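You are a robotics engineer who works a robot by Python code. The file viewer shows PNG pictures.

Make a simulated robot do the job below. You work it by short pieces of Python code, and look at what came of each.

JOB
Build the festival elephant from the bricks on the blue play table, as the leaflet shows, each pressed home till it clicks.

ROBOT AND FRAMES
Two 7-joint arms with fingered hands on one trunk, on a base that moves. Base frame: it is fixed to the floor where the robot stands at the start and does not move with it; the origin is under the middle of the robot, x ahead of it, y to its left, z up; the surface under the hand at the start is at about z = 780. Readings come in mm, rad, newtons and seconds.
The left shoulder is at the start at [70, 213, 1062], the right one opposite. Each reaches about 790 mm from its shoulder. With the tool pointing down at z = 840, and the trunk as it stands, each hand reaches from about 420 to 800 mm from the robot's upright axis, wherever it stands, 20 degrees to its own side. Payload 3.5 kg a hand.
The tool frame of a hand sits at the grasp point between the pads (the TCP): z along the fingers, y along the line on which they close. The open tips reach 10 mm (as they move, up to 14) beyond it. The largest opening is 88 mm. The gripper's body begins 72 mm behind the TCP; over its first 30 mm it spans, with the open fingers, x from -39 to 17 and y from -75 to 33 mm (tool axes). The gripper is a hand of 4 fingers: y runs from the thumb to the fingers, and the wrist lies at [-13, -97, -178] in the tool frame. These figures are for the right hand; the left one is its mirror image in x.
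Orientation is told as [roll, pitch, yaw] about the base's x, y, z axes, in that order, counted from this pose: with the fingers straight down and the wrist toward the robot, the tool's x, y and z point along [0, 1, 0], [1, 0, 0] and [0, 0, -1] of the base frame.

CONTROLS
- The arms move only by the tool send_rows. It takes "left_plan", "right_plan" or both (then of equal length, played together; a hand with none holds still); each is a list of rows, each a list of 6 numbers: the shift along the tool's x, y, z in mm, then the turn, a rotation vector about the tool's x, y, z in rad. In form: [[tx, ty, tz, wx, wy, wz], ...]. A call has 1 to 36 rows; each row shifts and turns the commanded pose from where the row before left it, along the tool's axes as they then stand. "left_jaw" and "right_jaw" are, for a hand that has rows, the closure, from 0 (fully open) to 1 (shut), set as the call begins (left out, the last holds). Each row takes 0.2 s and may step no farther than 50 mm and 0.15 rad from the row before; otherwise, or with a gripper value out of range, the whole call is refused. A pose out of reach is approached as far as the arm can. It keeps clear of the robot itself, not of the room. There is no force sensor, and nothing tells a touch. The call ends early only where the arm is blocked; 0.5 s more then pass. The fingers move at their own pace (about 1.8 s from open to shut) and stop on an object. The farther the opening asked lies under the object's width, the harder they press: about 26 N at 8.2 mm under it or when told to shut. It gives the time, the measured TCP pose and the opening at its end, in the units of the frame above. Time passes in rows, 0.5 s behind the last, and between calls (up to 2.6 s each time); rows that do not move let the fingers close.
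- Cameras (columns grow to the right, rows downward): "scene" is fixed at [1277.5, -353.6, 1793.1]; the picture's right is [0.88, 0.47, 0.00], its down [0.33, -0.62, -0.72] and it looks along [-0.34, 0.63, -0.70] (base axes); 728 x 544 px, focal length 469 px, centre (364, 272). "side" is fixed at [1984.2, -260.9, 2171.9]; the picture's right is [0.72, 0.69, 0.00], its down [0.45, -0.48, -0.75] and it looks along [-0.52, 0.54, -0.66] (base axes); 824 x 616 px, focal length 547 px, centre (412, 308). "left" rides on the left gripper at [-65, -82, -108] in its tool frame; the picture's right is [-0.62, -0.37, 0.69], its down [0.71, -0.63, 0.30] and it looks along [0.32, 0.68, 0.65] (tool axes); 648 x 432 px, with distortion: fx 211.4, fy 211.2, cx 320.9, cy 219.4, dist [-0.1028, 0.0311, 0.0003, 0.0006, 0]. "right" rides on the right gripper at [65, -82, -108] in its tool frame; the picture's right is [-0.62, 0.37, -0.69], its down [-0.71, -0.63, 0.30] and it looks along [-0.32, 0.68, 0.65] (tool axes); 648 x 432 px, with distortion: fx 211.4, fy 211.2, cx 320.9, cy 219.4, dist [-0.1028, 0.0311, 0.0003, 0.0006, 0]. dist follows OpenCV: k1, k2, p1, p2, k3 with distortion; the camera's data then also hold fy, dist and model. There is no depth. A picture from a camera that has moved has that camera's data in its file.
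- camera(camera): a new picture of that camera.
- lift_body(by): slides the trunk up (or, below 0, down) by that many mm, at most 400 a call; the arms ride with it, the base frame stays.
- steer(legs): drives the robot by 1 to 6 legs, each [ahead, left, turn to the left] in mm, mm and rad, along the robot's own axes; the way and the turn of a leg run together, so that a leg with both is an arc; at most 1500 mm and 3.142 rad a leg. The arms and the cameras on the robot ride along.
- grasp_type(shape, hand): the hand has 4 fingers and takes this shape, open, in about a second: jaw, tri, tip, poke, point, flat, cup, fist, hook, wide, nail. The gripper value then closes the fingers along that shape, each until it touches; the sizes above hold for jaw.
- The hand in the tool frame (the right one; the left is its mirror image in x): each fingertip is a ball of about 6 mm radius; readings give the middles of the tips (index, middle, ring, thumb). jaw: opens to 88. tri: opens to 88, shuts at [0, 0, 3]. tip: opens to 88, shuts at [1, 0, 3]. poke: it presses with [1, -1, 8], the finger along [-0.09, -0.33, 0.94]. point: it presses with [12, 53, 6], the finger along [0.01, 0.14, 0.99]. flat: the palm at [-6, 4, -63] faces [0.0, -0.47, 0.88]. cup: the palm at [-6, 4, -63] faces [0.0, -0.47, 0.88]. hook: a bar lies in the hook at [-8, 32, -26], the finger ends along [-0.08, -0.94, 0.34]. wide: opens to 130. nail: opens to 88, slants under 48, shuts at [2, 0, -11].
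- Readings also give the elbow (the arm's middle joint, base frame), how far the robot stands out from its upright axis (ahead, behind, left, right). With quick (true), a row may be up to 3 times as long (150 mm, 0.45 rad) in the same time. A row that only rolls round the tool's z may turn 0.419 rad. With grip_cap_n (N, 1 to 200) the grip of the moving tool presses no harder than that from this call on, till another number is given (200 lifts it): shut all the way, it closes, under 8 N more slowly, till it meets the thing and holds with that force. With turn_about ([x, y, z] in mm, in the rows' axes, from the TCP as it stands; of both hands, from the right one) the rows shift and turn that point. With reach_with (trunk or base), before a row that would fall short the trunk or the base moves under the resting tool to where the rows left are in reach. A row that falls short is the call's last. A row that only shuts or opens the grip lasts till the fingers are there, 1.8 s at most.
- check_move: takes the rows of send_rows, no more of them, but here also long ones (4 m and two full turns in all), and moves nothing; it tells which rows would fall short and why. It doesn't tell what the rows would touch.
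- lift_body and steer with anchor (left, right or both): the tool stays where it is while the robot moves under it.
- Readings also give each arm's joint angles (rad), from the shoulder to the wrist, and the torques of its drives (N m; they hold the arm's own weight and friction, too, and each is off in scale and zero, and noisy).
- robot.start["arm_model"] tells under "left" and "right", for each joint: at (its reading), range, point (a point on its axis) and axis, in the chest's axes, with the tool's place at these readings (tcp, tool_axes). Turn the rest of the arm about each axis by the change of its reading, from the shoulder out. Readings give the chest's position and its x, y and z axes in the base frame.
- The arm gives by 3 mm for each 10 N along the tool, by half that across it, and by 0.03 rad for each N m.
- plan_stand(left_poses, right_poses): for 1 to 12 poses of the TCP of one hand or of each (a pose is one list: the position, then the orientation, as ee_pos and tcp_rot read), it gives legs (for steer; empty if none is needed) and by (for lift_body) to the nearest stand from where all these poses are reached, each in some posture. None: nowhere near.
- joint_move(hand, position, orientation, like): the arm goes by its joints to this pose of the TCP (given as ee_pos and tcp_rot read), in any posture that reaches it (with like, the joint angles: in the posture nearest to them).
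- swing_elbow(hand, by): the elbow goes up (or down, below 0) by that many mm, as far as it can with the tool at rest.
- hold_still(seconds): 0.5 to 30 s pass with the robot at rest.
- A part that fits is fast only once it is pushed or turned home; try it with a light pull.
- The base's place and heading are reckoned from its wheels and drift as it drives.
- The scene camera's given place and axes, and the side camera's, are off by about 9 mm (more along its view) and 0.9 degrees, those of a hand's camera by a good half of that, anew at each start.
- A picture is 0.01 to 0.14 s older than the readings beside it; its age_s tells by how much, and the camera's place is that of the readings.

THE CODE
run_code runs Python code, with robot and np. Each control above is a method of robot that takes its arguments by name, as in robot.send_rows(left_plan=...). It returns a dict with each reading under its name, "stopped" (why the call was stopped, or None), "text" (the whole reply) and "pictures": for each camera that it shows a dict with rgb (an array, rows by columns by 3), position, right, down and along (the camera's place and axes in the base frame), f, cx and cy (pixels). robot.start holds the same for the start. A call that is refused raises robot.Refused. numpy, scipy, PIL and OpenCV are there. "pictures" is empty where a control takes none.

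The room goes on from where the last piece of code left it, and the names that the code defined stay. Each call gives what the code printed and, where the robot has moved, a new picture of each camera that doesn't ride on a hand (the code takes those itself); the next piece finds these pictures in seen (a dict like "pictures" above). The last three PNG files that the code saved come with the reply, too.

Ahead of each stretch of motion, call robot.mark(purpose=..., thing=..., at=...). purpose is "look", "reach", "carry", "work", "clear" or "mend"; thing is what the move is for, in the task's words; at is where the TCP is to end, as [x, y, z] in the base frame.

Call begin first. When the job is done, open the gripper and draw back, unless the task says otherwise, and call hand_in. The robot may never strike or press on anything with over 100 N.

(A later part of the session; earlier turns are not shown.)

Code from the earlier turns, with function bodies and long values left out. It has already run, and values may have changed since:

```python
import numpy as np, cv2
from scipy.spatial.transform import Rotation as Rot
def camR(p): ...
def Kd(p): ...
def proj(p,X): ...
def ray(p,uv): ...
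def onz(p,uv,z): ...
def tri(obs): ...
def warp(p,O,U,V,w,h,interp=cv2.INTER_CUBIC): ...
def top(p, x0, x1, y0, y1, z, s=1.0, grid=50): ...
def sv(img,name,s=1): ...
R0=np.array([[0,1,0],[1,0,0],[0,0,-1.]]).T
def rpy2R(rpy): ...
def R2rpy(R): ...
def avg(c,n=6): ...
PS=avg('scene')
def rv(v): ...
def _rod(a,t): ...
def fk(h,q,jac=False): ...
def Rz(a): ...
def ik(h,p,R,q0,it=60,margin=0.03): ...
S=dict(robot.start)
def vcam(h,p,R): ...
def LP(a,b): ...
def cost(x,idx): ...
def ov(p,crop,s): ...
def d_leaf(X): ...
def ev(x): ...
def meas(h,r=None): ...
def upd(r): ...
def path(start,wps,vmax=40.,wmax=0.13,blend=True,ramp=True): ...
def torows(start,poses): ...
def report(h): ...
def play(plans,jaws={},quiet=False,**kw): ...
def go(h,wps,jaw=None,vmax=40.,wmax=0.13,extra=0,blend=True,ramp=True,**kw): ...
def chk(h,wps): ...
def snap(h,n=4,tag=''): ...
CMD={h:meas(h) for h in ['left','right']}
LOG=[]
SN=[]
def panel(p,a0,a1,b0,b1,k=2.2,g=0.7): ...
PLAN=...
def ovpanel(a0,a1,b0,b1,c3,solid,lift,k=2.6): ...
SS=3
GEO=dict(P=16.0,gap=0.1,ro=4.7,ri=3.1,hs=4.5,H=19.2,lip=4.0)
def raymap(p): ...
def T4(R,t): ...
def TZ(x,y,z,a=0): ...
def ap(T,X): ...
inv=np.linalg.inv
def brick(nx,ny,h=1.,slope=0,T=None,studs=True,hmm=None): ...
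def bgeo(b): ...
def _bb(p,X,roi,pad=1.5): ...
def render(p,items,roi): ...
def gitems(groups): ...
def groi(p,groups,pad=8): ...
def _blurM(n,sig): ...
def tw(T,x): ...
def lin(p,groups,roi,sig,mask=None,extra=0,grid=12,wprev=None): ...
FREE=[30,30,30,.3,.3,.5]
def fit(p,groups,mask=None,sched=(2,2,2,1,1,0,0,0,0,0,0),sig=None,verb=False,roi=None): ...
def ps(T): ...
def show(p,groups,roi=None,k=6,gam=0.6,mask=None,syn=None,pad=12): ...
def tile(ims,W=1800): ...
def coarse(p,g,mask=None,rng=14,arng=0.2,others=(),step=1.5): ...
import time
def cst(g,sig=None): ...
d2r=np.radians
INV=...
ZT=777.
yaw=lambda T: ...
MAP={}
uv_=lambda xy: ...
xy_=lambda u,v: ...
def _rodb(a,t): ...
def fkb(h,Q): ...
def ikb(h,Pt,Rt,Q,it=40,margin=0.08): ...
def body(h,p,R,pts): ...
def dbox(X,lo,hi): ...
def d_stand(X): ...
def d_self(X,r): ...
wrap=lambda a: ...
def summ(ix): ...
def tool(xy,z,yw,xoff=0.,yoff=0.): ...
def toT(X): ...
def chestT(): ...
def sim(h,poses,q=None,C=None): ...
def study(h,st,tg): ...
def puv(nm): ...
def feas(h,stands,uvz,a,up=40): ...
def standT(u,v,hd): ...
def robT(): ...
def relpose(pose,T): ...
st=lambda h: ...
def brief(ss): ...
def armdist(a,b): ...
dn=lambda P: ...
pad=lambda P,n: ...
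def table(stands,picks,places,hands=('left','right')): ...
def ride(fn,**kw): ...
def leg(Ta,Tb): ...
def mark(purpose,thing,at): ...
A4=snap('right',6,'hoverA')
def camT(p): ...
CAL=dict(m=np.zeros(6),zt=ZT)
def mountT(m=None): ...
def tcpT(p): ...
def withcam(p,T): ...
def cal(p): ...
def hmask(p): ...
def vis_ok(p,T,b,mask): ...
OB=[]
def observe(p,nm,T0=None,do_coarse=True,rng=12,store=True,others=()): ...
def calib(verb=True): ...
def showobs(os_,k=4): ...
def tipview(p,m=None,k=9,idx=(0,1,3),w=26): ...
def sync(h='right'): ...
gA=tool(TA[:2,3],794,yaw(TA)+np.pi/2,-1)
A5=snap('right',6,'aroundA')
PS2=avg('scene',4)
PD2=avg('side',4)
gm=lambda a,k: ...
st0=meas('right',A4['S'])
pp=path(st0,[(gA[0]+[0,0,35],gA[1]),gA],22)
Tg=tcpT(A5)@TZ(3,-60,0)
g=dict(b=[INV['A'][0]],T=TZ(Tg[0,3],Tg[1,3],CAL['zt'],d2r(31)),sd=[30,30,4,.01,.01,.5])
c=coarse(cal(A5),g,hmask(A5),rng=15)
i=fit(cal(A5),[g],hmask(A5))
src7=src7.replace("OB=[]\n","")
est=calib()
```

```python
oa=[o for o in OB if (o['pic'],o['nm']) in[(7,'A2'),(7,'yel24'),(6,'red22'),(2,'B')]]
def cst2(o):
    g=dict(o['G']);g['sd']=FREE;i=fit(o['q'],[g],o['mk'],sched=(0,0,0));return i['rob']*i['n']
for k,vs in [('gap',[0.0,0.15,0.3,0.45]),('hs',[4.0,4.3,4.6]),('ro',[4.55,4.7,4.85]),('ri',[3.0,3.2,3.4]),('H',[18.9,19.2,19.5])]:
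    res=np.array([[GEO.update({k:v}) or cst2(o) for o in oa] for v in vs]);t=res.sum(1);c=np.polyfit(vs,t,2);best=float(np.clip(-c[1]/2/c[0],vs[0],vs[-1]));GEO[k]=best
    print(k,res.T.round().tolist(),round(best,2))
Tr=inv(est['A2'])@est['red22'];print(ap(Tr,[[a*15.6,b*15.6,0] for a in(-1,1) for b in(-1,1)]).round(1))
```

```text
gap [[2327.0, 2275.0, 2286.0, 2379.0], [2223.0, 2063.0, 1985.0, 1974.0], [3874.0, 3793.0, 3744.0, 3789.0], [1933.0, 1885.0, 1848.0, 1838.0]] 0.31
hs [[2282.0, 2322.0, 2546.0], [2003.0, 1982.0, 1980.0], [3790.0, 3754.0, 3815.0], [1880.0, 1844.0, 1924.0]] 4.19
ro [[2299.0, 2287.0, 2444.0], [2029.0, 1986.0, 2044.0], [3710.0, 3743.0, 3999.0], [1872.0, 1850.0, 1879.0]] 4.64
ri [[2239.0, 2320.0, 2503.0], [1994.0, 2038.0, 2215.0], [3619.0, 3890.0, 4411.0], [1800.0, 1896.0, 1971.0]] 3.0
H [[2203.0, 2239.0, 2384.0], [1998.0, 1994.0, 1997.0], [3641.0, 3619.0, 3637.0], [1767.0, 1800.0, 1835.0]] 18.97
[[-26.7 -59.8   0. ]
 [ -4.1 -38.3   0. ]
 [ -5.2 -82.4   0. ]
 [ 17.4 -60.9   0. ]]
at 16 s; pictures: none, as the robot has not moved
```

```python
GEO.update(P=15.85,gap=0.25,hs=4.15,ro=4.6,ri=2.95,H=18.9)
def reobs():
    old=list(OB);OB[:]=[]
    import io,contextlib
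    with contextlib.redirect_stdout(io.StringIO()):
        for o in old:
            p=SN[o['pic']];Tc=o['Tc'].copy();Tc[:3,3]*=GEO['P']/o['P'];T=camT(cal(p))@Tc
            q=cal(p);mk=o['mk'];g=dict(b=o['G']['b'],T=T,sd=[30,30,4,.01,.01,.5]);i=fit(q,[g],mk,sched=(0,)*5)
            OB.append(dict(P=GEO['P'],pic=o['pic'],nm=o['nm'],Tc=inv(camT(q))@g['T'],Rq=camT(q)[:3,:3],H=g['H'],g=g['g'],rms=i['rms'],G=g,q=q,mk=mk))
reobs();est=calib();print('in tool',ps(inv(tcpT(A5))@est['A2']))
```

```text
mount [ 0.2   0.89 -3.64] [-0.0024 -0.0092  0.0137] sd [1.02 3.96 1.14] [0.0018 0.0016 0.0036] zt 781.72 +- 1.18
P 15.798 +- 0.053
chi [(1, 'B', 1.6), (1, 'blue', 1.2), (1, 'redpl', 1.4), (2, 'B', 1.0), (2, 'blue', 1.0), (2, 'redpl', 0.8), (4, 'B', 1.7), (4, 'blue', 1.0), (4, 'red24', 1.0), (4, 'redpl', 0.4), (6, 'A', 0.5), (6, 'J', 0.7), (6, 'L', 2.7), (6, 'red22', 0.3), (6, 'yel24', 1.5), (7, 'A2', 0.5), (7, 'L', 1.6), (7, 'yel24', 1.3), (6, 'K', 1.4), (7, 'K', 2.1)]
epochs [0.001 0.    0.   ]
picnoise [0.1873 0.2237 0.0796 0.0007 0.0005 0.0007]
in tool (1.39 -58.57 12.77) yaw -179.71 pitch -0.25 roll -179.95
at 16 s; pictures: none, as the robot has not moved
```

```python
GEO.update(P=15.8,H=18.96);MAP.update({k:v for k,v in est.items() if SN[[o for o in OB if o['nm']==k][-1]['pic']]['epoch']==1})
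TA=est['A2'];sync();zt=CAL['zt']
gA=tool(TA[:2,3],zt+14.5,yaw(TA)+np.pi/2,-1,-2.5)
mark('mend','grey 2x4 brick',gA[0])
c0=CMD['right']
r=go('right',[(c0[0]+[0,0,36],c0[1]),(gA[0]+[0,0,34],gA[1]),(gA[0]+[0,0,27],gA[1])],jaw=0.46,vmax=18)
A6=snap('right',6,'overA');print(S['right_fingertips'],S['right_joint angles'])
o=observe(A6,'A2',TA,True);o2=observe(A6,'red22',est['red22'],False)
print('A in tool',ps(inv(tcpT(A6))@o['G']['T']))
sv(A6['rgb'][150:432,130:480],'e1.png',3)
```

```text
right t 17.5 pos [367.8 422.2 823.7] rpy [2.00e-03 0.00e+00 2.11e+00] err [1.3 0.1 0.5] [-0.001  0.002 -0.003] w 47.1 stop None
[[6.9, 29.9, 4.1], [-7.8, 29.8, 2.7], [-20.5, -5.6, -45.9], [-0.1, -30.2, 1.6]] [2.049, 1.477, 0.463, 2.248, 0.513, -0.061, -2.262]
8 A2 (368.61 420.32 781.44) yaw 31.33 pitch -0.22 roll 0.54 rms 5.1 last 0.01
8 red22 (396.13 366.14 781.44) yaw -15.14 pitch 0.26 roll 0.29 rms 5.2 last 0.01
A in tool (-1.68 -3.23 42.21) yaw 179.61 pitch 0.45 roll -179.59
at 17 s; pictures: scene, side, e1.png
```

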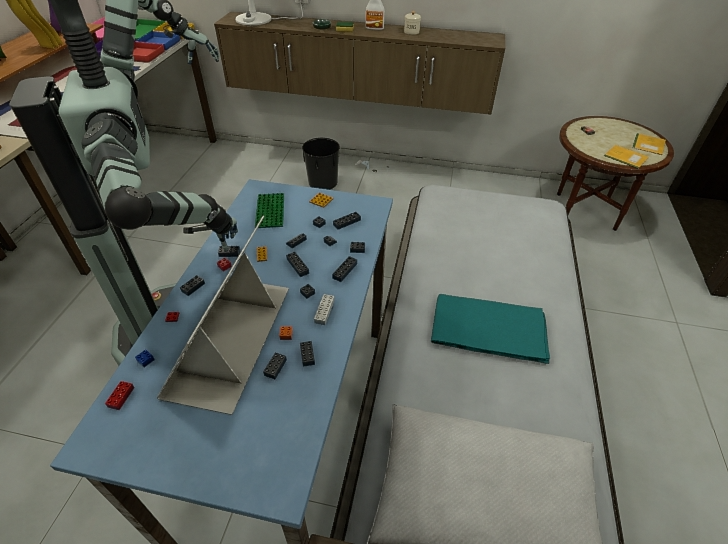

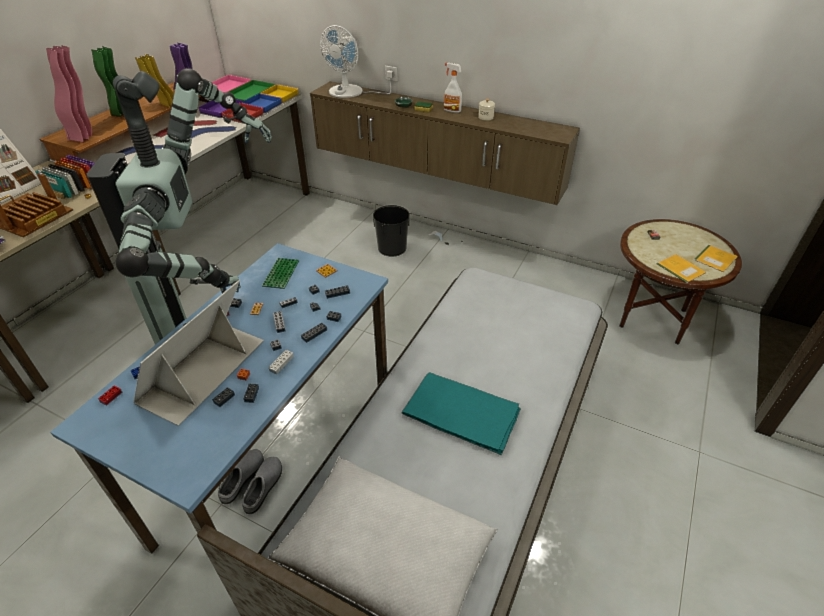

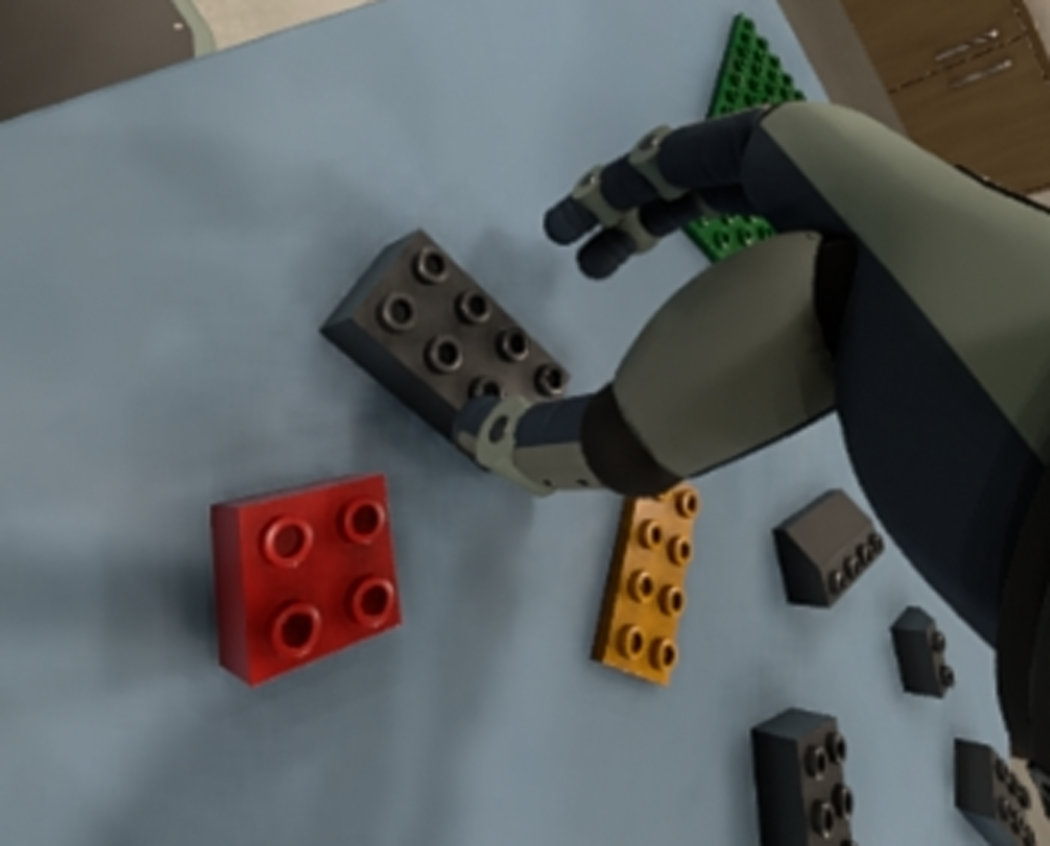

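```python
TA=o['G']['T'];sync()
gA=tool(TA[:2,3],zt+14.5,yaw(TA)+np.pi/2,-1,-2.5)
mark('reach','grey 2x4 brick',gA[0])
r=go('right',[gA],vmax=12)
A7=snap('right',4,'aroundA');o=observe(A7,'A2',TA,True,rng=6);Tt=inv(tcpT(A7))@o['G']['T'];print('A in tool',ps(Tt))
def grip(jaw,**kw): return play({'right':[CMD['right']]},{'right':jaw},**kw)
if abs(Tt[1,3])<6 and o['rms']<8:
    r=grip(1.0);print(S['right_fingertips'])
A8=snap('right',6,'gripA');o=observe(A8,'A2',TA,True,rng=6,store=False);print('A in tool',ps(inv(tcpT(A8))@o['G']['T']))
sv(tile(list(show(o['q'],[o['G']],k=6,pad=25,mask=o['mk']))),'e2.png')
```

```text
right t 18.8 pos [366.2 420.8 797.2] rpy [1.00e-03 2.00e-03 2.12e+00] err [-0.3 -1.1  1. ] [-0.002 -0.     0.002] w 47.1 stop None
9 A2 (368.77 420.30 780.13) yaw 31.29 pitch -0.08 roll 0.30 rms 5.0 last 0.01
A in tool (-2.77 -4.07 15.29) yaw -179.90 pitch 0.32 roll -179.67
right t 20.5 pos [366.  420.8 797.4] rpy [1.00e-03 2.00e-03 2.12e+00] err [-0.5 -1.1  1.2] [-0.002 -0.     0.002] w 21.6 stop None
[[7.8, 17.9, 3.9], [-7.9, 18.1, 3.0], [-21.8, -6.0, -48.9], [-0.3, -19.7, 2.4]]
10 A2 (365.86 424.92 780.09) yaw 31.28 pitch -0.34 roll 0.31 rms 6.7 last 0.00
A in tool (-2.89 1.37 15.43) yaw -179.88 pitch 0.60 roll -179.68
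at 20 s; pictures: scene, side, e2.png
```

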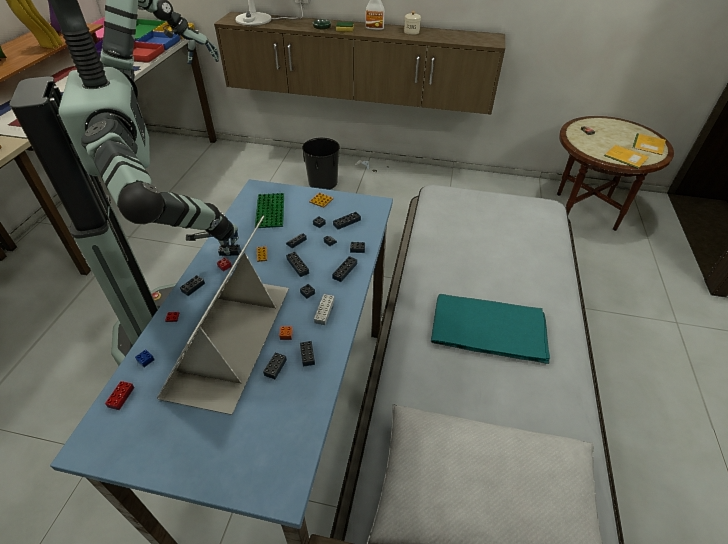

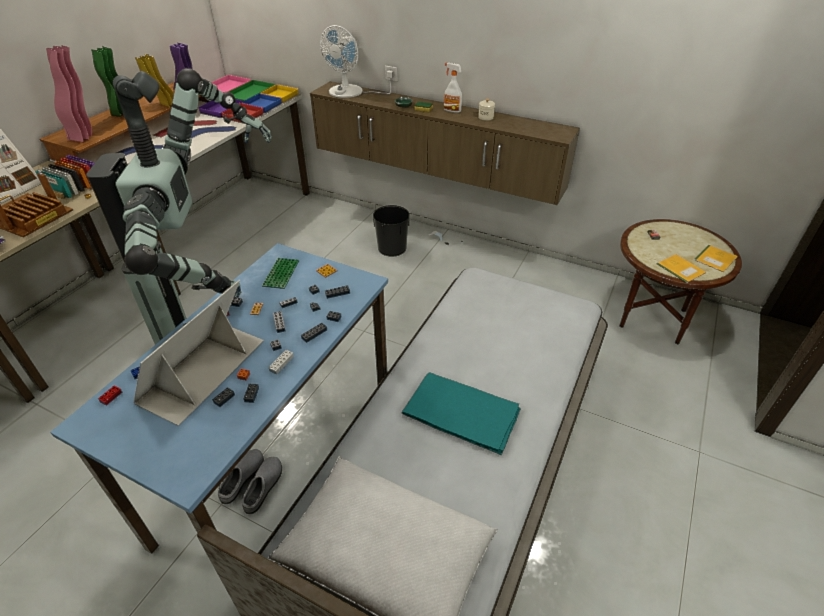

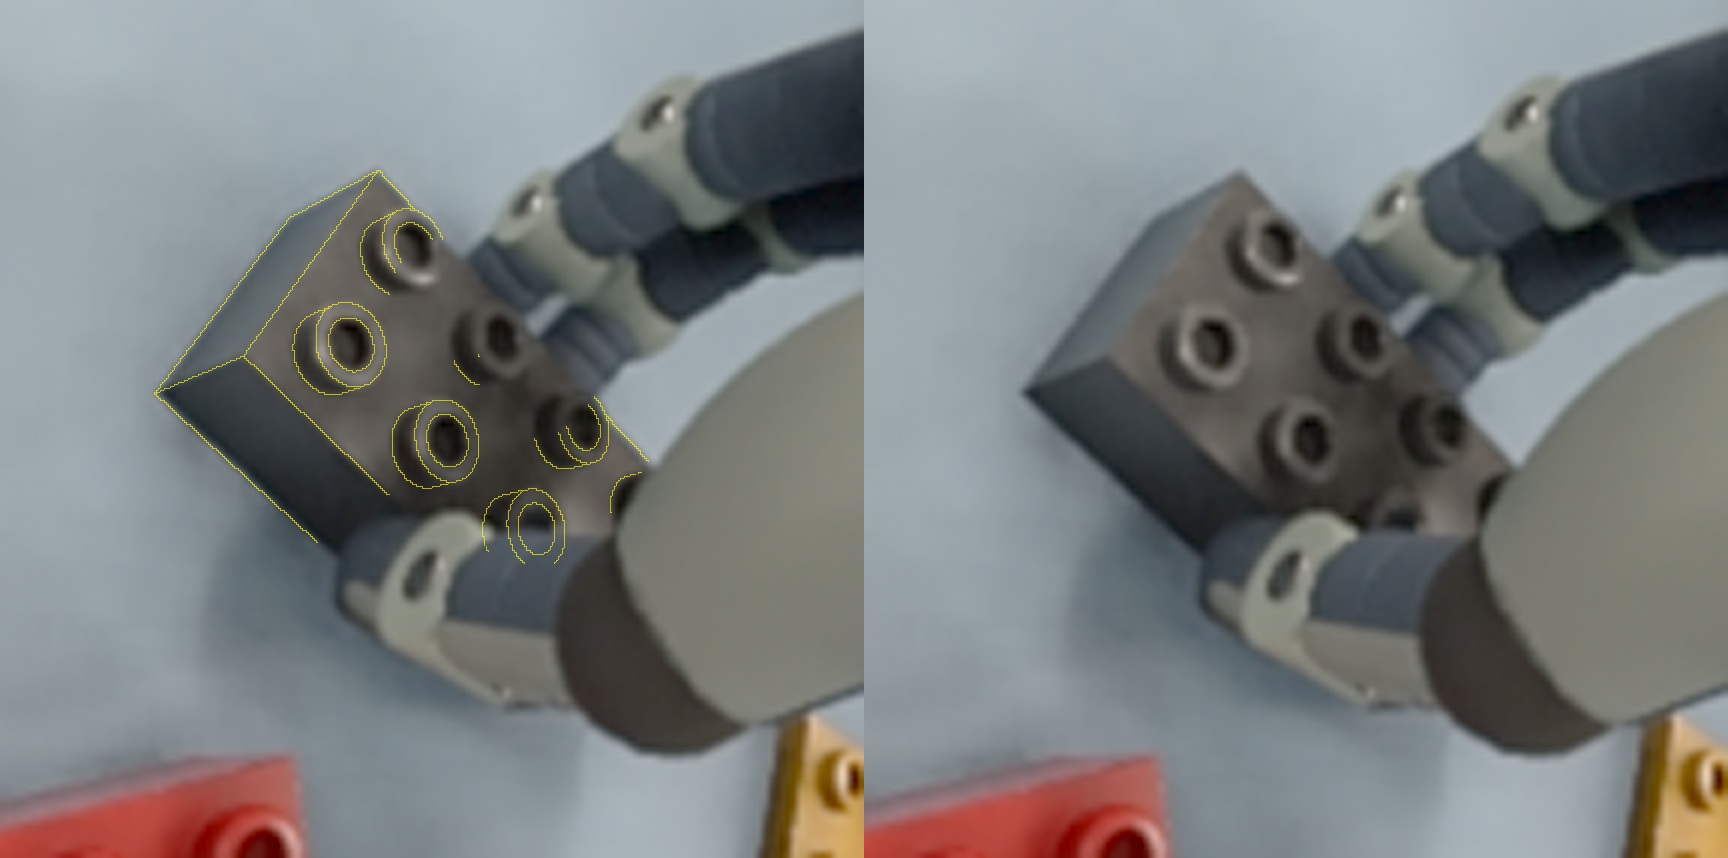

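```python
roi8=groi(o['q'],[o['G']],25);print(roi8)
TH32=np.array([(332,590),(342,538),(385,511),(420,514),(455,504),(492,530),(575,531),(612,522),(637,467),(717,377),(863,287),(863,693),(750,728),(680,760),(600,738),(570,708),(505,708),(400,653),(342,613)])/6-.5+roi8[:2]
THUMBS={32:(TH32,np.array(A8['S']['right_fingertips'][3]))}
hm0=hmask
def hmask(p,held=None):
    """held: group of the brick in the hand (the fingers lie behind it)"""
    m=hm0(p)
    tip=np.array(p['S']['right_fingertips'][3]);k=min(THUMBS,key=lambda k:abs(THUMBS[k][1][1]-tip[1]))
    mt=np.zeros_like(m)
    if abs(THUMBS[k][1][1]-tip[1])<3.5:
        cv2.fillPoly(mt,[np.round(THUMBS[k][0]*8).astype(np.int32)],1,shift=3);mt=cv2.dilate(mt,np.ones((3,3),np.uint8))
        m[255:340,230:335]=0;m|=mt
    if held is not None:
        q=cal(p);roi=groi(q,[held],2);Z,L,_,_=render(q,gitems([held]),roi);x0,y0,x1,y1=roi
        sil=np.zeros_like(m);sil[y0:y1,x0:x1]=(L>0).reshape(y1-y0,SS,x1-x0,SS).all((1,3));sil=cv2.erode(sil,np.ones((3,3),np.uint8))
        sil[255:]=0;sil[:,350:]=0;m[(sil>0)&(mt==0)]=0
    return m
mk=hmask(A8,o['G']);g=dict(b=[INV['A'][0]],T=o['G']['T'].copy(),sd=FREE);i=fit(cal(A8),[g],mk,sched=(0,)*6);print(ps(inv(tcpT(A8))@g['T']),i['rms'],g['err'].round(3))
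HELD=inv(tcpT(A8))@g['T']
ob=[observe(p,'base',TZ(343,671,zt,d2r(-54.7)),True,rng=7,store=False) for p in (A4,A6)]
sv(tile([show(cal(A8),[g],k=5,pad=15,mask=mk)[0]]+[show(o['q'],[o['G']],k=5,pad=6,mask=o['mk'])[0] for o in ob]),'e3.png')
```

```text
(np.int64(232), np.int64(184), np.int64(376), np.int64(327))
(-2.87 1.34 15.36) yaw -179.89 pitch 0.66 roll -179.71 4.281324563669658 [0.042 0.093 0.104 0.002 0.002 0.001]
6 base (341.12 658.12 789.51) yaw -55.06 pitch -0.69 roll 0.20 rms 6.4 last 0.13
8 base (340.60 662.45 785.23) yaw -54.56 pitch 0.61 roll 0.30 rms 6.5 last 0.22
at 20 s; pictures: e3.png
```

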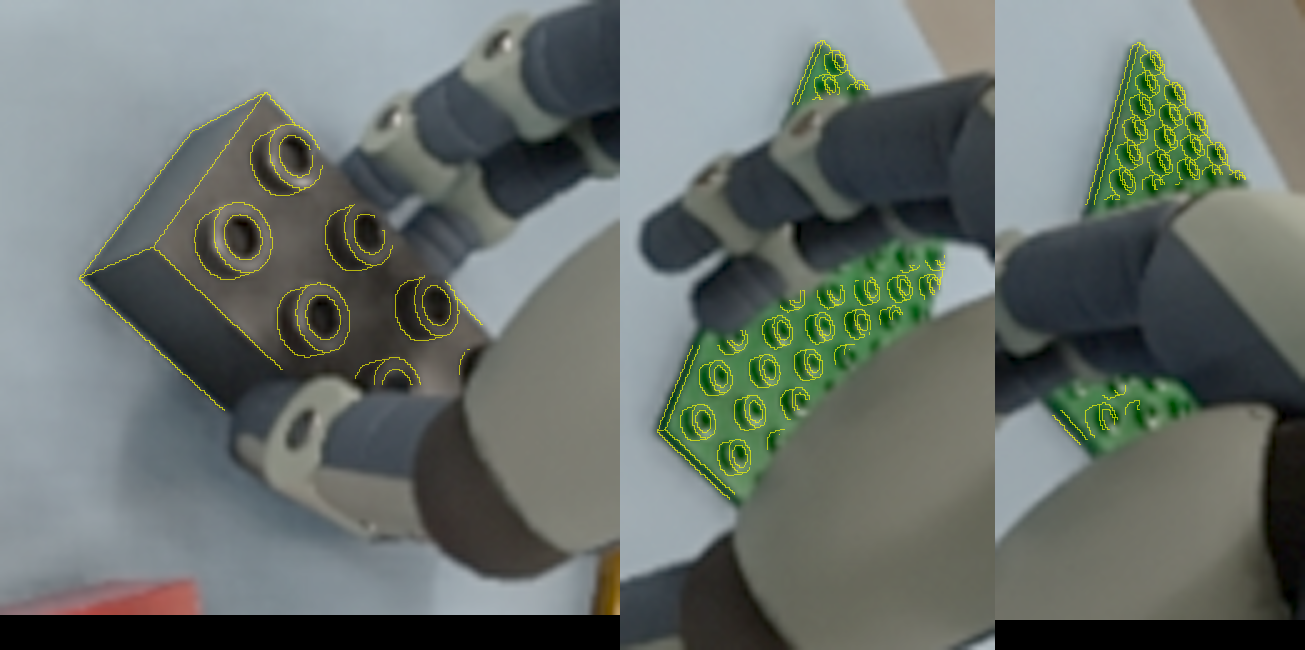

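```python
src8='''
def slot(nm):
    i0,i1,j0,j1,z,h,kd=PLAN[nm];P=GEO['P']
    return TZ(((i0+i1)/2-6)*P,((j0+j1)/2-3)*P,GEO['hb']+z*GEO['H'])
def pbrick(nm):
    i0,i1,j0,j1,z,h,kd=PLAN[nm];return brick(i1-i0,j1-j0,h,{'':0,'-':-1,'+':1}[kd],slot(nm))
def model(T,names=None,**kw):
    return dict(b=[brick(12,6,hmm=GEO['hb'])]+[pbrick(n) for n in (BUILT if names is None else names)],T=T.copy(),**kw)
def target(nm,Tm,b,HELD,tyaw,level=True):
    """tool pose that seats the held brick b in slot nm; tyaw: wished tool yaw (base frame)"""
    pb=pbrick(nm);best=None
    for k in range(4):
        if ((b['nx'],b['ny']) if k%2==0 else (b['ny'],b['nx']))!=(pb['nx'],pb['ny']): continue
        if b['slope'] and b['slope']*(1 if k==0 else -1 if k==2 else 0)!=pb['slope']: continue
        Tb=Tm@slot(nm)@TZ(0,0,0,k*np.pi/2);Tt=Tb@inv(HELD);y=R2rpy(Tt[:3,:3])[2];e=abs(wrap(y-tyaw))
        if best is None or e<best[0]: best=(e,Tb,Tt,y)
    e,Tb,Tt,y=best;assert e<0.6,e
    R=Rz(y)@R0 if level else Tt[:3,:3]
    return (Tb[:3,3]-R@HELD[:3,3],R),Tb
def up_(pose,d): return pose[0]+[0,0,d],pose[1]
def preview(wps,vmax=40,h='right'):
    P=path(CMD[h],wps,vmax);ss=sim(h,P)
    print('rows',len(P),'max e %.0f'%max(o['e'] for o in ss),'leaf %.0f self %.0f'%(min(o['leaf'] for o in ss),min(o['self'] for o in ss)),'q',ss[-1]['q'].round(2),'qmax4 %.2f'%max(o['q'][3] for o in ss))
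    return ss
'''
open('/workdir/p.py','w').write(src8);exec(src8)
GEO['hb']=6.3;BUILT=[];INV['base']=(brick(12,6,1/3),)
TM=TZ(341,663,zt,d2r(-54.7));bH=INV['A'][0];YI=d2r(125.3);YJ=d2r(35.3)
tg,Tb=target('leg1a',TM,bH,HELD,YI);sync()
wp=[up_(CMD['right'],50),up_(tg,50),up_(tg,25)];ss=preview(wp)
mark('carry','grey 2x4 brick (hind leg)',tg[0])
r=go('right',wp,vmax=35);print(S['right_joint angles'])
B1=snap('right',6,'hover1');sv(B1['rgb'][100:432,130:480],'e4.png',3)
```

```text
rows 11 max e 0 leaf 67 self 86 q [ 1.69  0.36  0.86  1.64  0.26 -0.11 -1.59] qmax4 2.29
right t 23.9 pos [304.8 713.  827.5] rpy [0.    0.    2.186] err [ 1.9  1.2 -0.9] [ 0.     0.    -0.003] w 21.7 stop None
[1.686, 0.38, 0.878, 1.653, 0.267, -0.096, -1.609]
at 24 s; pictures: scene, side, e4.png
```

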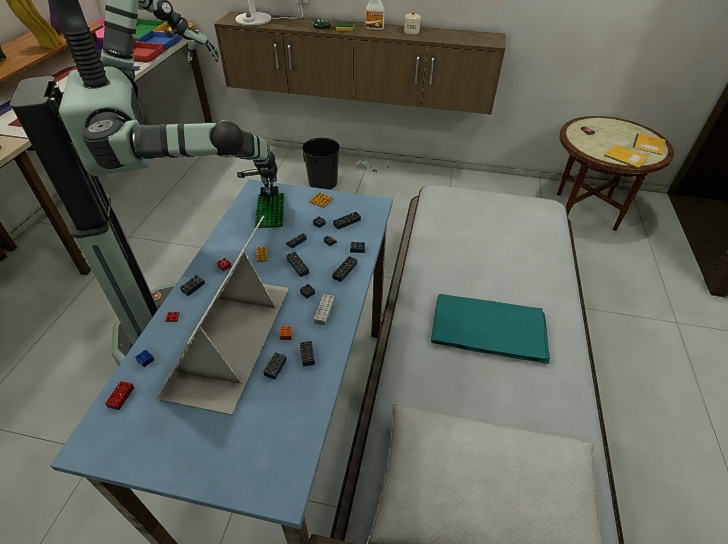

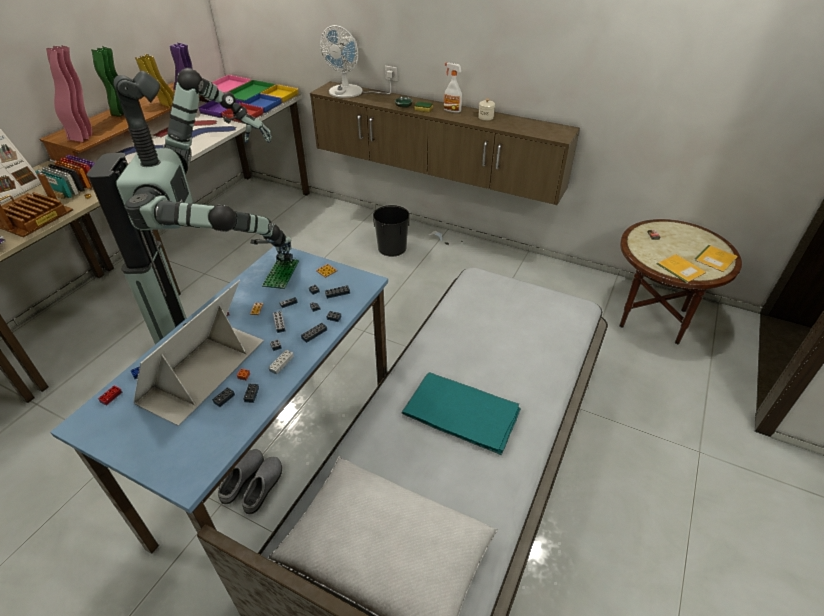

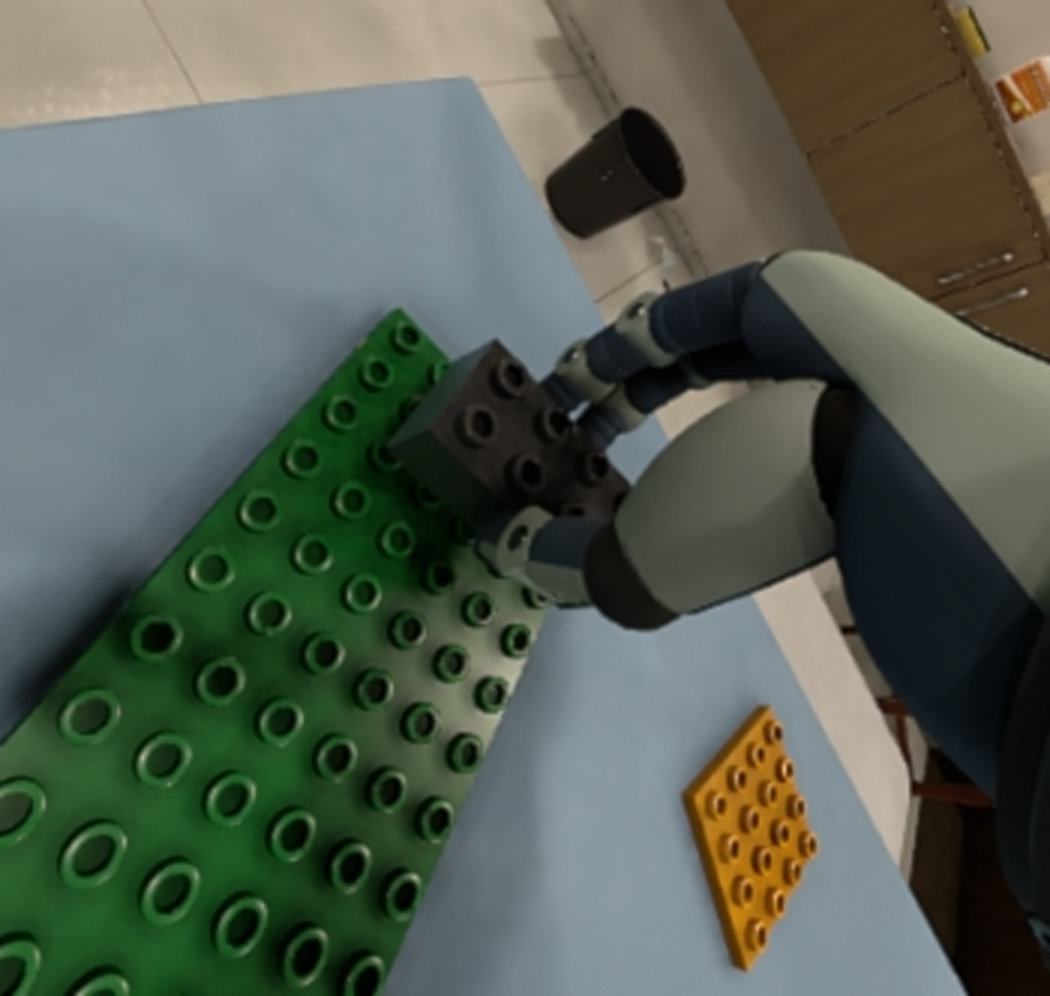

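```python
def both(p,TM,b,HELD,names=None,do_coarse=True,sdh=(2,2,1.0,.03,.03,.05),sdm=(10,10,3,.01,.01,.1),rng=7,sched=(1,1,0,0,0,0,0,0)):
    q=cal(p);Tt=tcpT(p);gh=dict(b=[b],T=Tt@HELD,sd=list(sdh));gm_=model(TM,names,sd=list(sdm));mk=hmask(p,gh)
    if do_coarse: coarse(q,gm_,mk,rng=rng,arng=0.04,others=[gh],step=1.)
    i=fit(q,[gm_,gh],mk,sched=sched)
    print('model',ps(gm_['T']),gm_['err'][:3].round(2),'rms %.1f last %.2f'%(i['rms'],i['last']));print('held',ps(inv(Tt)@gh['T']),gh['err'][:3].round(2))
    return dict(q=q,m=gm_,h=gh,mk=mk,Tt=Tt,HELD=inv(Tt)@gh['T'],TM=gm_['T'])
def relslot(f,nm):
    D=inv(f['TM']@slot(nm))@f['h']['T'];y=np.degrees(yaw(D));e=Rot.from_matrix(D[:3,:3]@Rz(-yaw(D))).as_rotvec()
    print('brick vs slot: di %.2f dj %.2f dz %.2f yaw %.2f tilt i %.2f j %.2f'%(*D[:3,3],(y+45)%90-45,*np.degrees(e[:2])));return D
t0=time.time();f=both(B1,TM,bH,HELD);relslot(f,'leg1a');print(time.time()-t0)
sv(show(f['q'],[f['m'],f['h']],k=4,pad=4,mask=f['mk'])[0],'e5.png')
```

```text
model (339.51 666.30 782.73) yaw -54.67 pitch 0.08 roll -0.00 [0.01 0.01 0.02] rms 6.8 last 0.01
held (-3.25 0.93 15.17) yaw -179.20 pitch 0.88 roll 179.84 [0.08 0.22 0.21]
brick vs slot: di 3.29 dj 0.54 dz 24.57 yaw -0.93 tilt i 0.95 j -0.16
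11.082516193389893
at 24 s; pictures: e5.png
```

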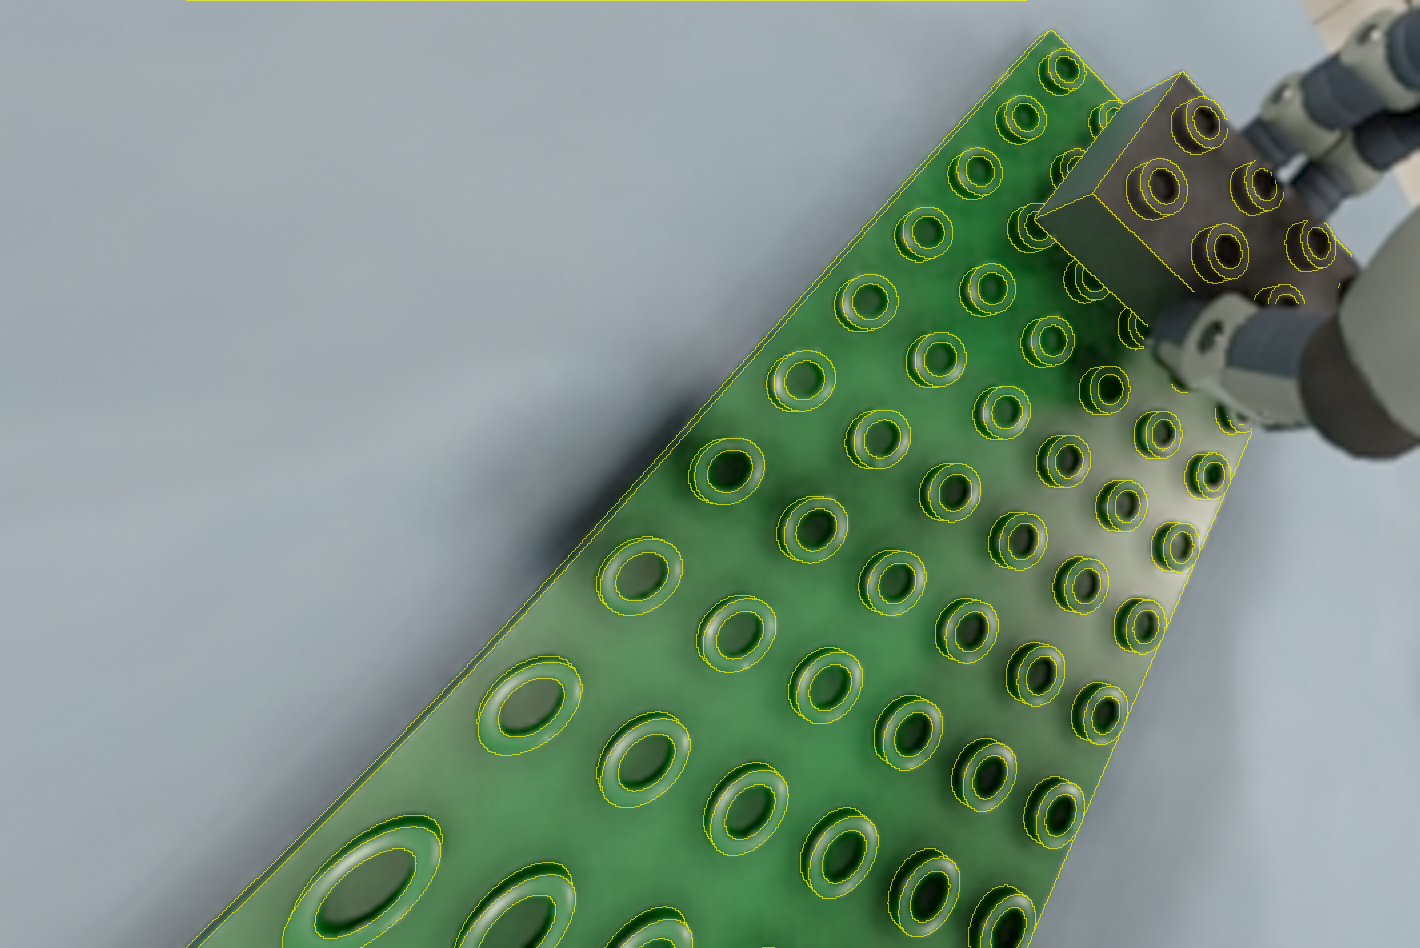

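```python
for p in SN:
    if p['hand']=='right':
        T=tcpT(p);m,R=meas('right',p['S']);print(p['id'],p['tag'],(T[:3,3]-m).round(2),Rot.from_matrix(T[:3,:3]@R.T).as_rotvec().round(4))
for p,nm,T in[(A5,'yel24',est['yel24']),(B1,'yel44',TZ(466,805,zt,d2r(-1)))]:
    o=observe(p,nm,T,True,store=False)
    for hm in[5.5,6.3,7.2,8.2,9.5]:
        b=dict(INV[nm][0]);b['hmm']=hm;g=dict(b=[b],T=tw(o['G']['T'],np.array([0,0,6.32-hm,0,0,0])),sd=FREE);i=fit(o['q'],[g],o['mk'],sched=(0,0,0));print(hm,round(i['rob']*i['n']),round(g['T'][2,3],2),end=' | ')
    print()
sv(tile(list(show(o['q'],[o['G']],k=7,pad=6))),'e6.png')
```

```text
1 start [0. 0. 0.] [ 0. -0.  0.]
2 leaf [0.27 0.12 0.82] [ 0.002   0.001  -0.0018]
4 lifted [1.41 1.11 1.03] [-0.0015  0.0013  0.0015]
5 travel [-1.28  2.3   0.39] [ 0.0006 -0.0015 -0.0005]
6 hoverA [-1.68 -0.18  0.31] [ 0.0015 -0.0009 -0.0028]
7 aroundA [-0.35  0.9   0.25] [ 0.0006  0.0011 -0.0043]
8 overA [-2.1   0.04 -0.04] [0.0008 0.0029 0.0009]
9 aroundA [-1.87  1.57 -1.77] [-0.0003  0.0035 -0.0014]
10 gripA [-1.84  1.48 -1.86] [-0.0002  0.0039 -0.0011]
11 hover1 [-1.58 -0.21  1.35] [ 0.002  -0.     -0.0007]
7 yel24 (459.76 466.94 782.50) yaw 130.03 pitch 0.00 roll -0.08 rms 6.1 last 0.01
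5.5 1737 783.76 | 6.3 1782 782.5 | 7.2 1976 781.69 | 8.2 2026 780.64 | 9.5 2242 779.24 | 
11 yel44 (462.24 806.88 783.01) yaw -0.76 pitch -0.08 roll 0.18 rms 7.2 last 0.00
5.5 2090 784.25 | 6.3 2060 783.03 | 7.2 2130 782.07 | 8.2 2176 781.07 | 9.5 2336 779.81 |
at 24 s; pictures: e6.png
```

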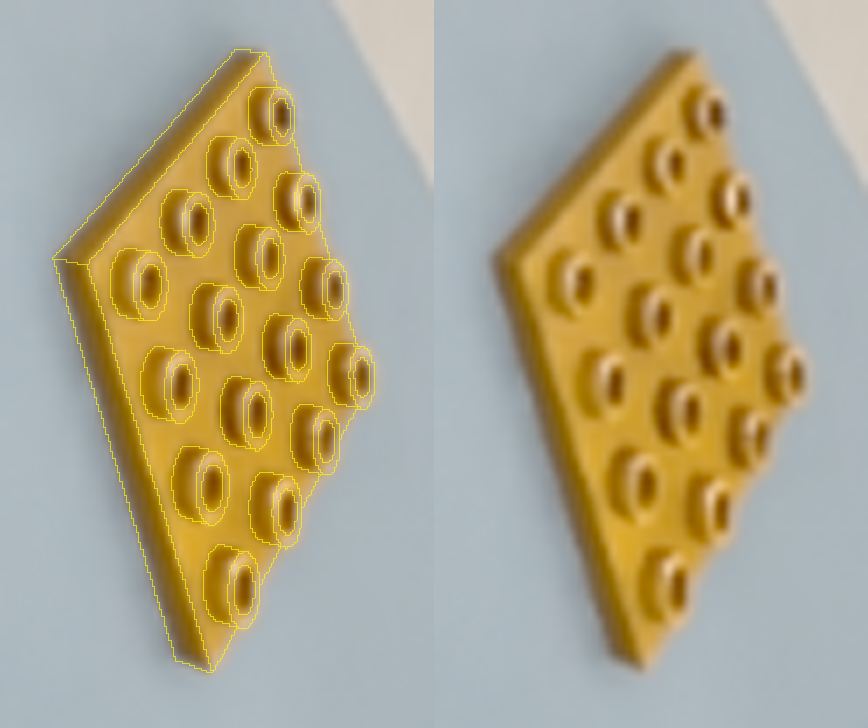

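```python
def tcpT(p):
    m,R=meas('right',p['S']);return T4(R,m)
def addobs(f,p,nm):
    g=f['m'];OB.append(dict(P=GEO['P'],pic=p['id'],nm=nm,Tc=inv(camT(f['q']))@g['T'],Rq=camT(f['q'])[:3,:3],H=g['H'],g=g['g'],rms=0,G=g,q=f['q'],mk=f['mk']))
addobs(f,B1,'base');MAP['base']=f['TM'].copy();observe(B1,'yel44',o['G']['T'],False)
Hc=inv(camT(f['q']))@f['h']['T'];Mc=inv(camT(f['q']))@f['TM']
est=calib();zt=CAL['zt']
HELD=mountT()@Hc;TM=tcpT(B1)@mountT()@Mc;print(ps(HELD),ps(TM))
```

```text
11 yel44 (463.76 807.11 781.46) yaw -0.71 pitch -0.08 roll 0.08 rms 7.1 last 0.01
mount [ 0.17  0.4  -2.49] [-0.0009 -0.0076  0.0075] sd [0.96 3.89 1.1 ] [0.0016 0.0015 0.0032] zt 779.42 +- 1.15
P 15.849 +- 0.048
chi [(1, 'B', 1.5), (1, 'blue', 1.4), (1, 'redpl', 1.3), (2, 'B', 1.2), (2, 'blue', 1.1), (2, 'redpl', 1.1), (4, 'B', 2.0), (4, 'blue', 0.9), (4, 'red24', 0.8), (4, 'redpl', 0.6), (6, 'A', 0.2), (6, 'J', 1.4), (6, 'L', 2.7), (6, 'red22', 0.9), (6, 'yel24', 1.3), (7, 'A2', 1.1), (7, 'L', 1.4), (7, 'yel24', 1.6), (6, 'K', 1.9), (7, 'K', 2.3), (8, 'A2', 1.1), (8, 'red22', 0.6), (9, 'A2', 1.5), (11, 'base', 0.4), (11, 'yel44', 0.2)]
epochs [ 0.015 -0.028  0.   ]
picnoise [8.935e-01 4.746e-01 2.715e-01 7.000e-04 1.000e-03 5.000e-04]
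(-2.56 0.66 16.56) yaw -179.55 pitch 0.79 roll 179.75 (341.02 665.97 780.17) yaw -54.27 pitch -0.10 roll -0.16
at 24 s; pictures: none, as the robot has not moved
```

```python
zt=780.;tg,Tb=target('leg1a',TM,bH,HELD,YI);sync()
r=go('right',[up_(tg,12),up_(tg,6.5)],vmax=10)
B2=snap('right',6,'low1');f=both(B2,TM,bH,HELD,do_coarse=False);relslot(f,'leg1a');print(S['right_joint torques'])
```

```text
right t 25.2 pos [302.4 714.6 811.6] rpy [1.000e-03 1.000e-03 2.204e+00] err [-0.  -0.6  2.2] [-0.001  0.     0.002] w 21.7 stop None
model (341.47 665.27 781.74) yaw -54.21 pitch -0.09 roll -0.12 [0.01 0.01 0.02] rms 6.9 last 0.08
held (-2.56 0.30 16.19) yaw -179.37 pitch 1.06 roll 179.53 [0.11 0.29 0.27]
brick vs slot: di 0.05 dj -0.33 dz 7.47 yaw -0.14 tilt i 1.12 j -0.44
[21.73, -0.62, 3.43, 0.07, -0.96, -0.12, 0.01]
at 25 s; pictures: scene, side
```

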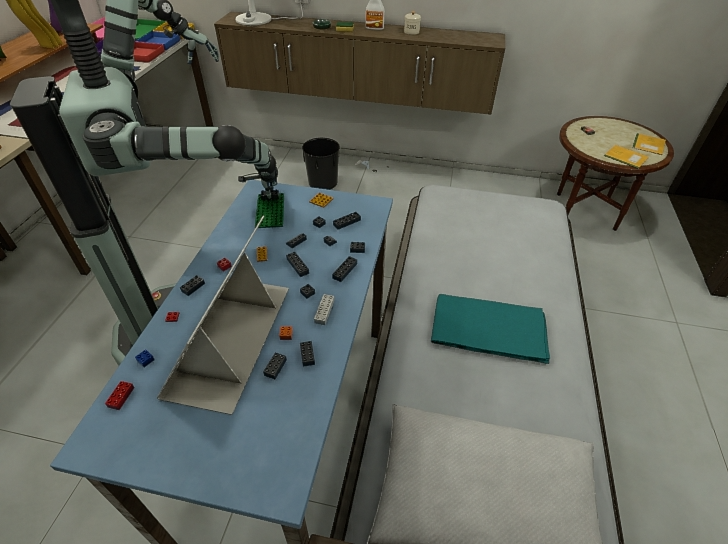

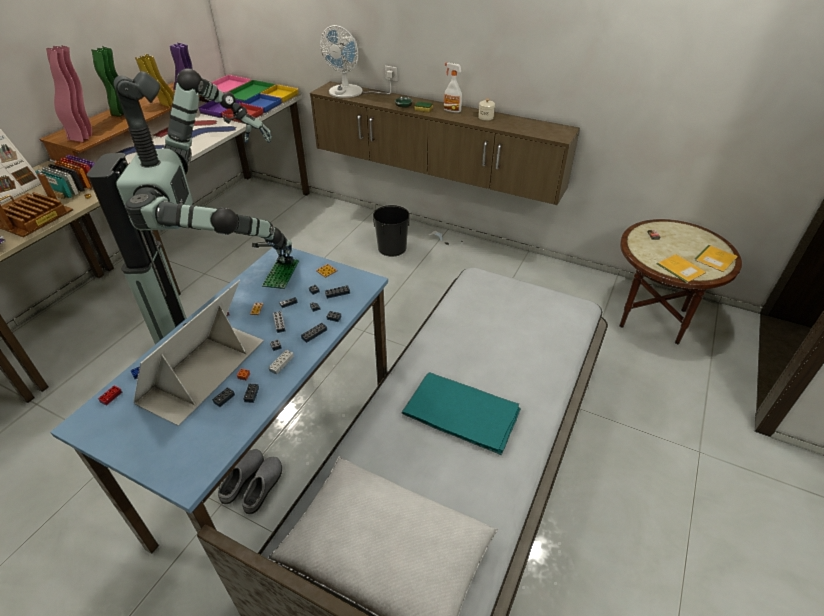

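```python
def rel_move(dw,dyaw=0.,base=None):
    p,R=base or CMD['right'];return p+np.array(dw,float),Rz(dyaw)@R
TM,HELD=f['TM'],f['HELD'];sync()
tg,Tb=target('leg1a',TM,bH,HELD,YI)
mark('work','grey 2x4 brick (hind leg): press home',tg[0])
r=go('right',[up_(tg,5),up_(tg,-5)],vmax=3.5,blend=False);print(S['right_joint torques'],S['right_fingertips'])
B3=snap('right',6,'press1');f=both(B3,TM,bH,HELD,do_coarse=False,sdh=(2,2,3,.05,.05,.05));relslot(f,'leg1a')
sv(tile(list(show(f['q'],[f['m'],f['h']],roi=(225,180,365,310),k=6,mask=f['mk']))),'f1.png')
```

```text
right t 26.3 pos [303.  715.5 804.3] rpy [-0.005 -0.009  2.202] err [0.4 0.7 5.2] [ 0.01   0.001 -0.004] w 21.6 stop None
[12.94, -1.1, 0.59, 0.31, 0.52, 0.34, -0.14] [[6.9, 17.2, 2.7], [-7.9, 17.0, 2.5], [-21.0, -4.1, -54.6], [-0.3, -19.7, 2.4]]
model (342.35 665.72 780.01) yaw -53.82 pitch -0.00 roll 0.09 [0.01 0.01 0.02] rms 6.8 last 0.01
held (-2.61 0.11 15.36) yaw -179.76 pitch 0.02 roll 179.50 [0.1  0.28 0.25]
brick vs slot: di -0.46 dj 0.32 dz 2.64 yaw -0.26 tilt i 0.22 j 0.02
at 26 s; pictures: scene, side, f1.png
```

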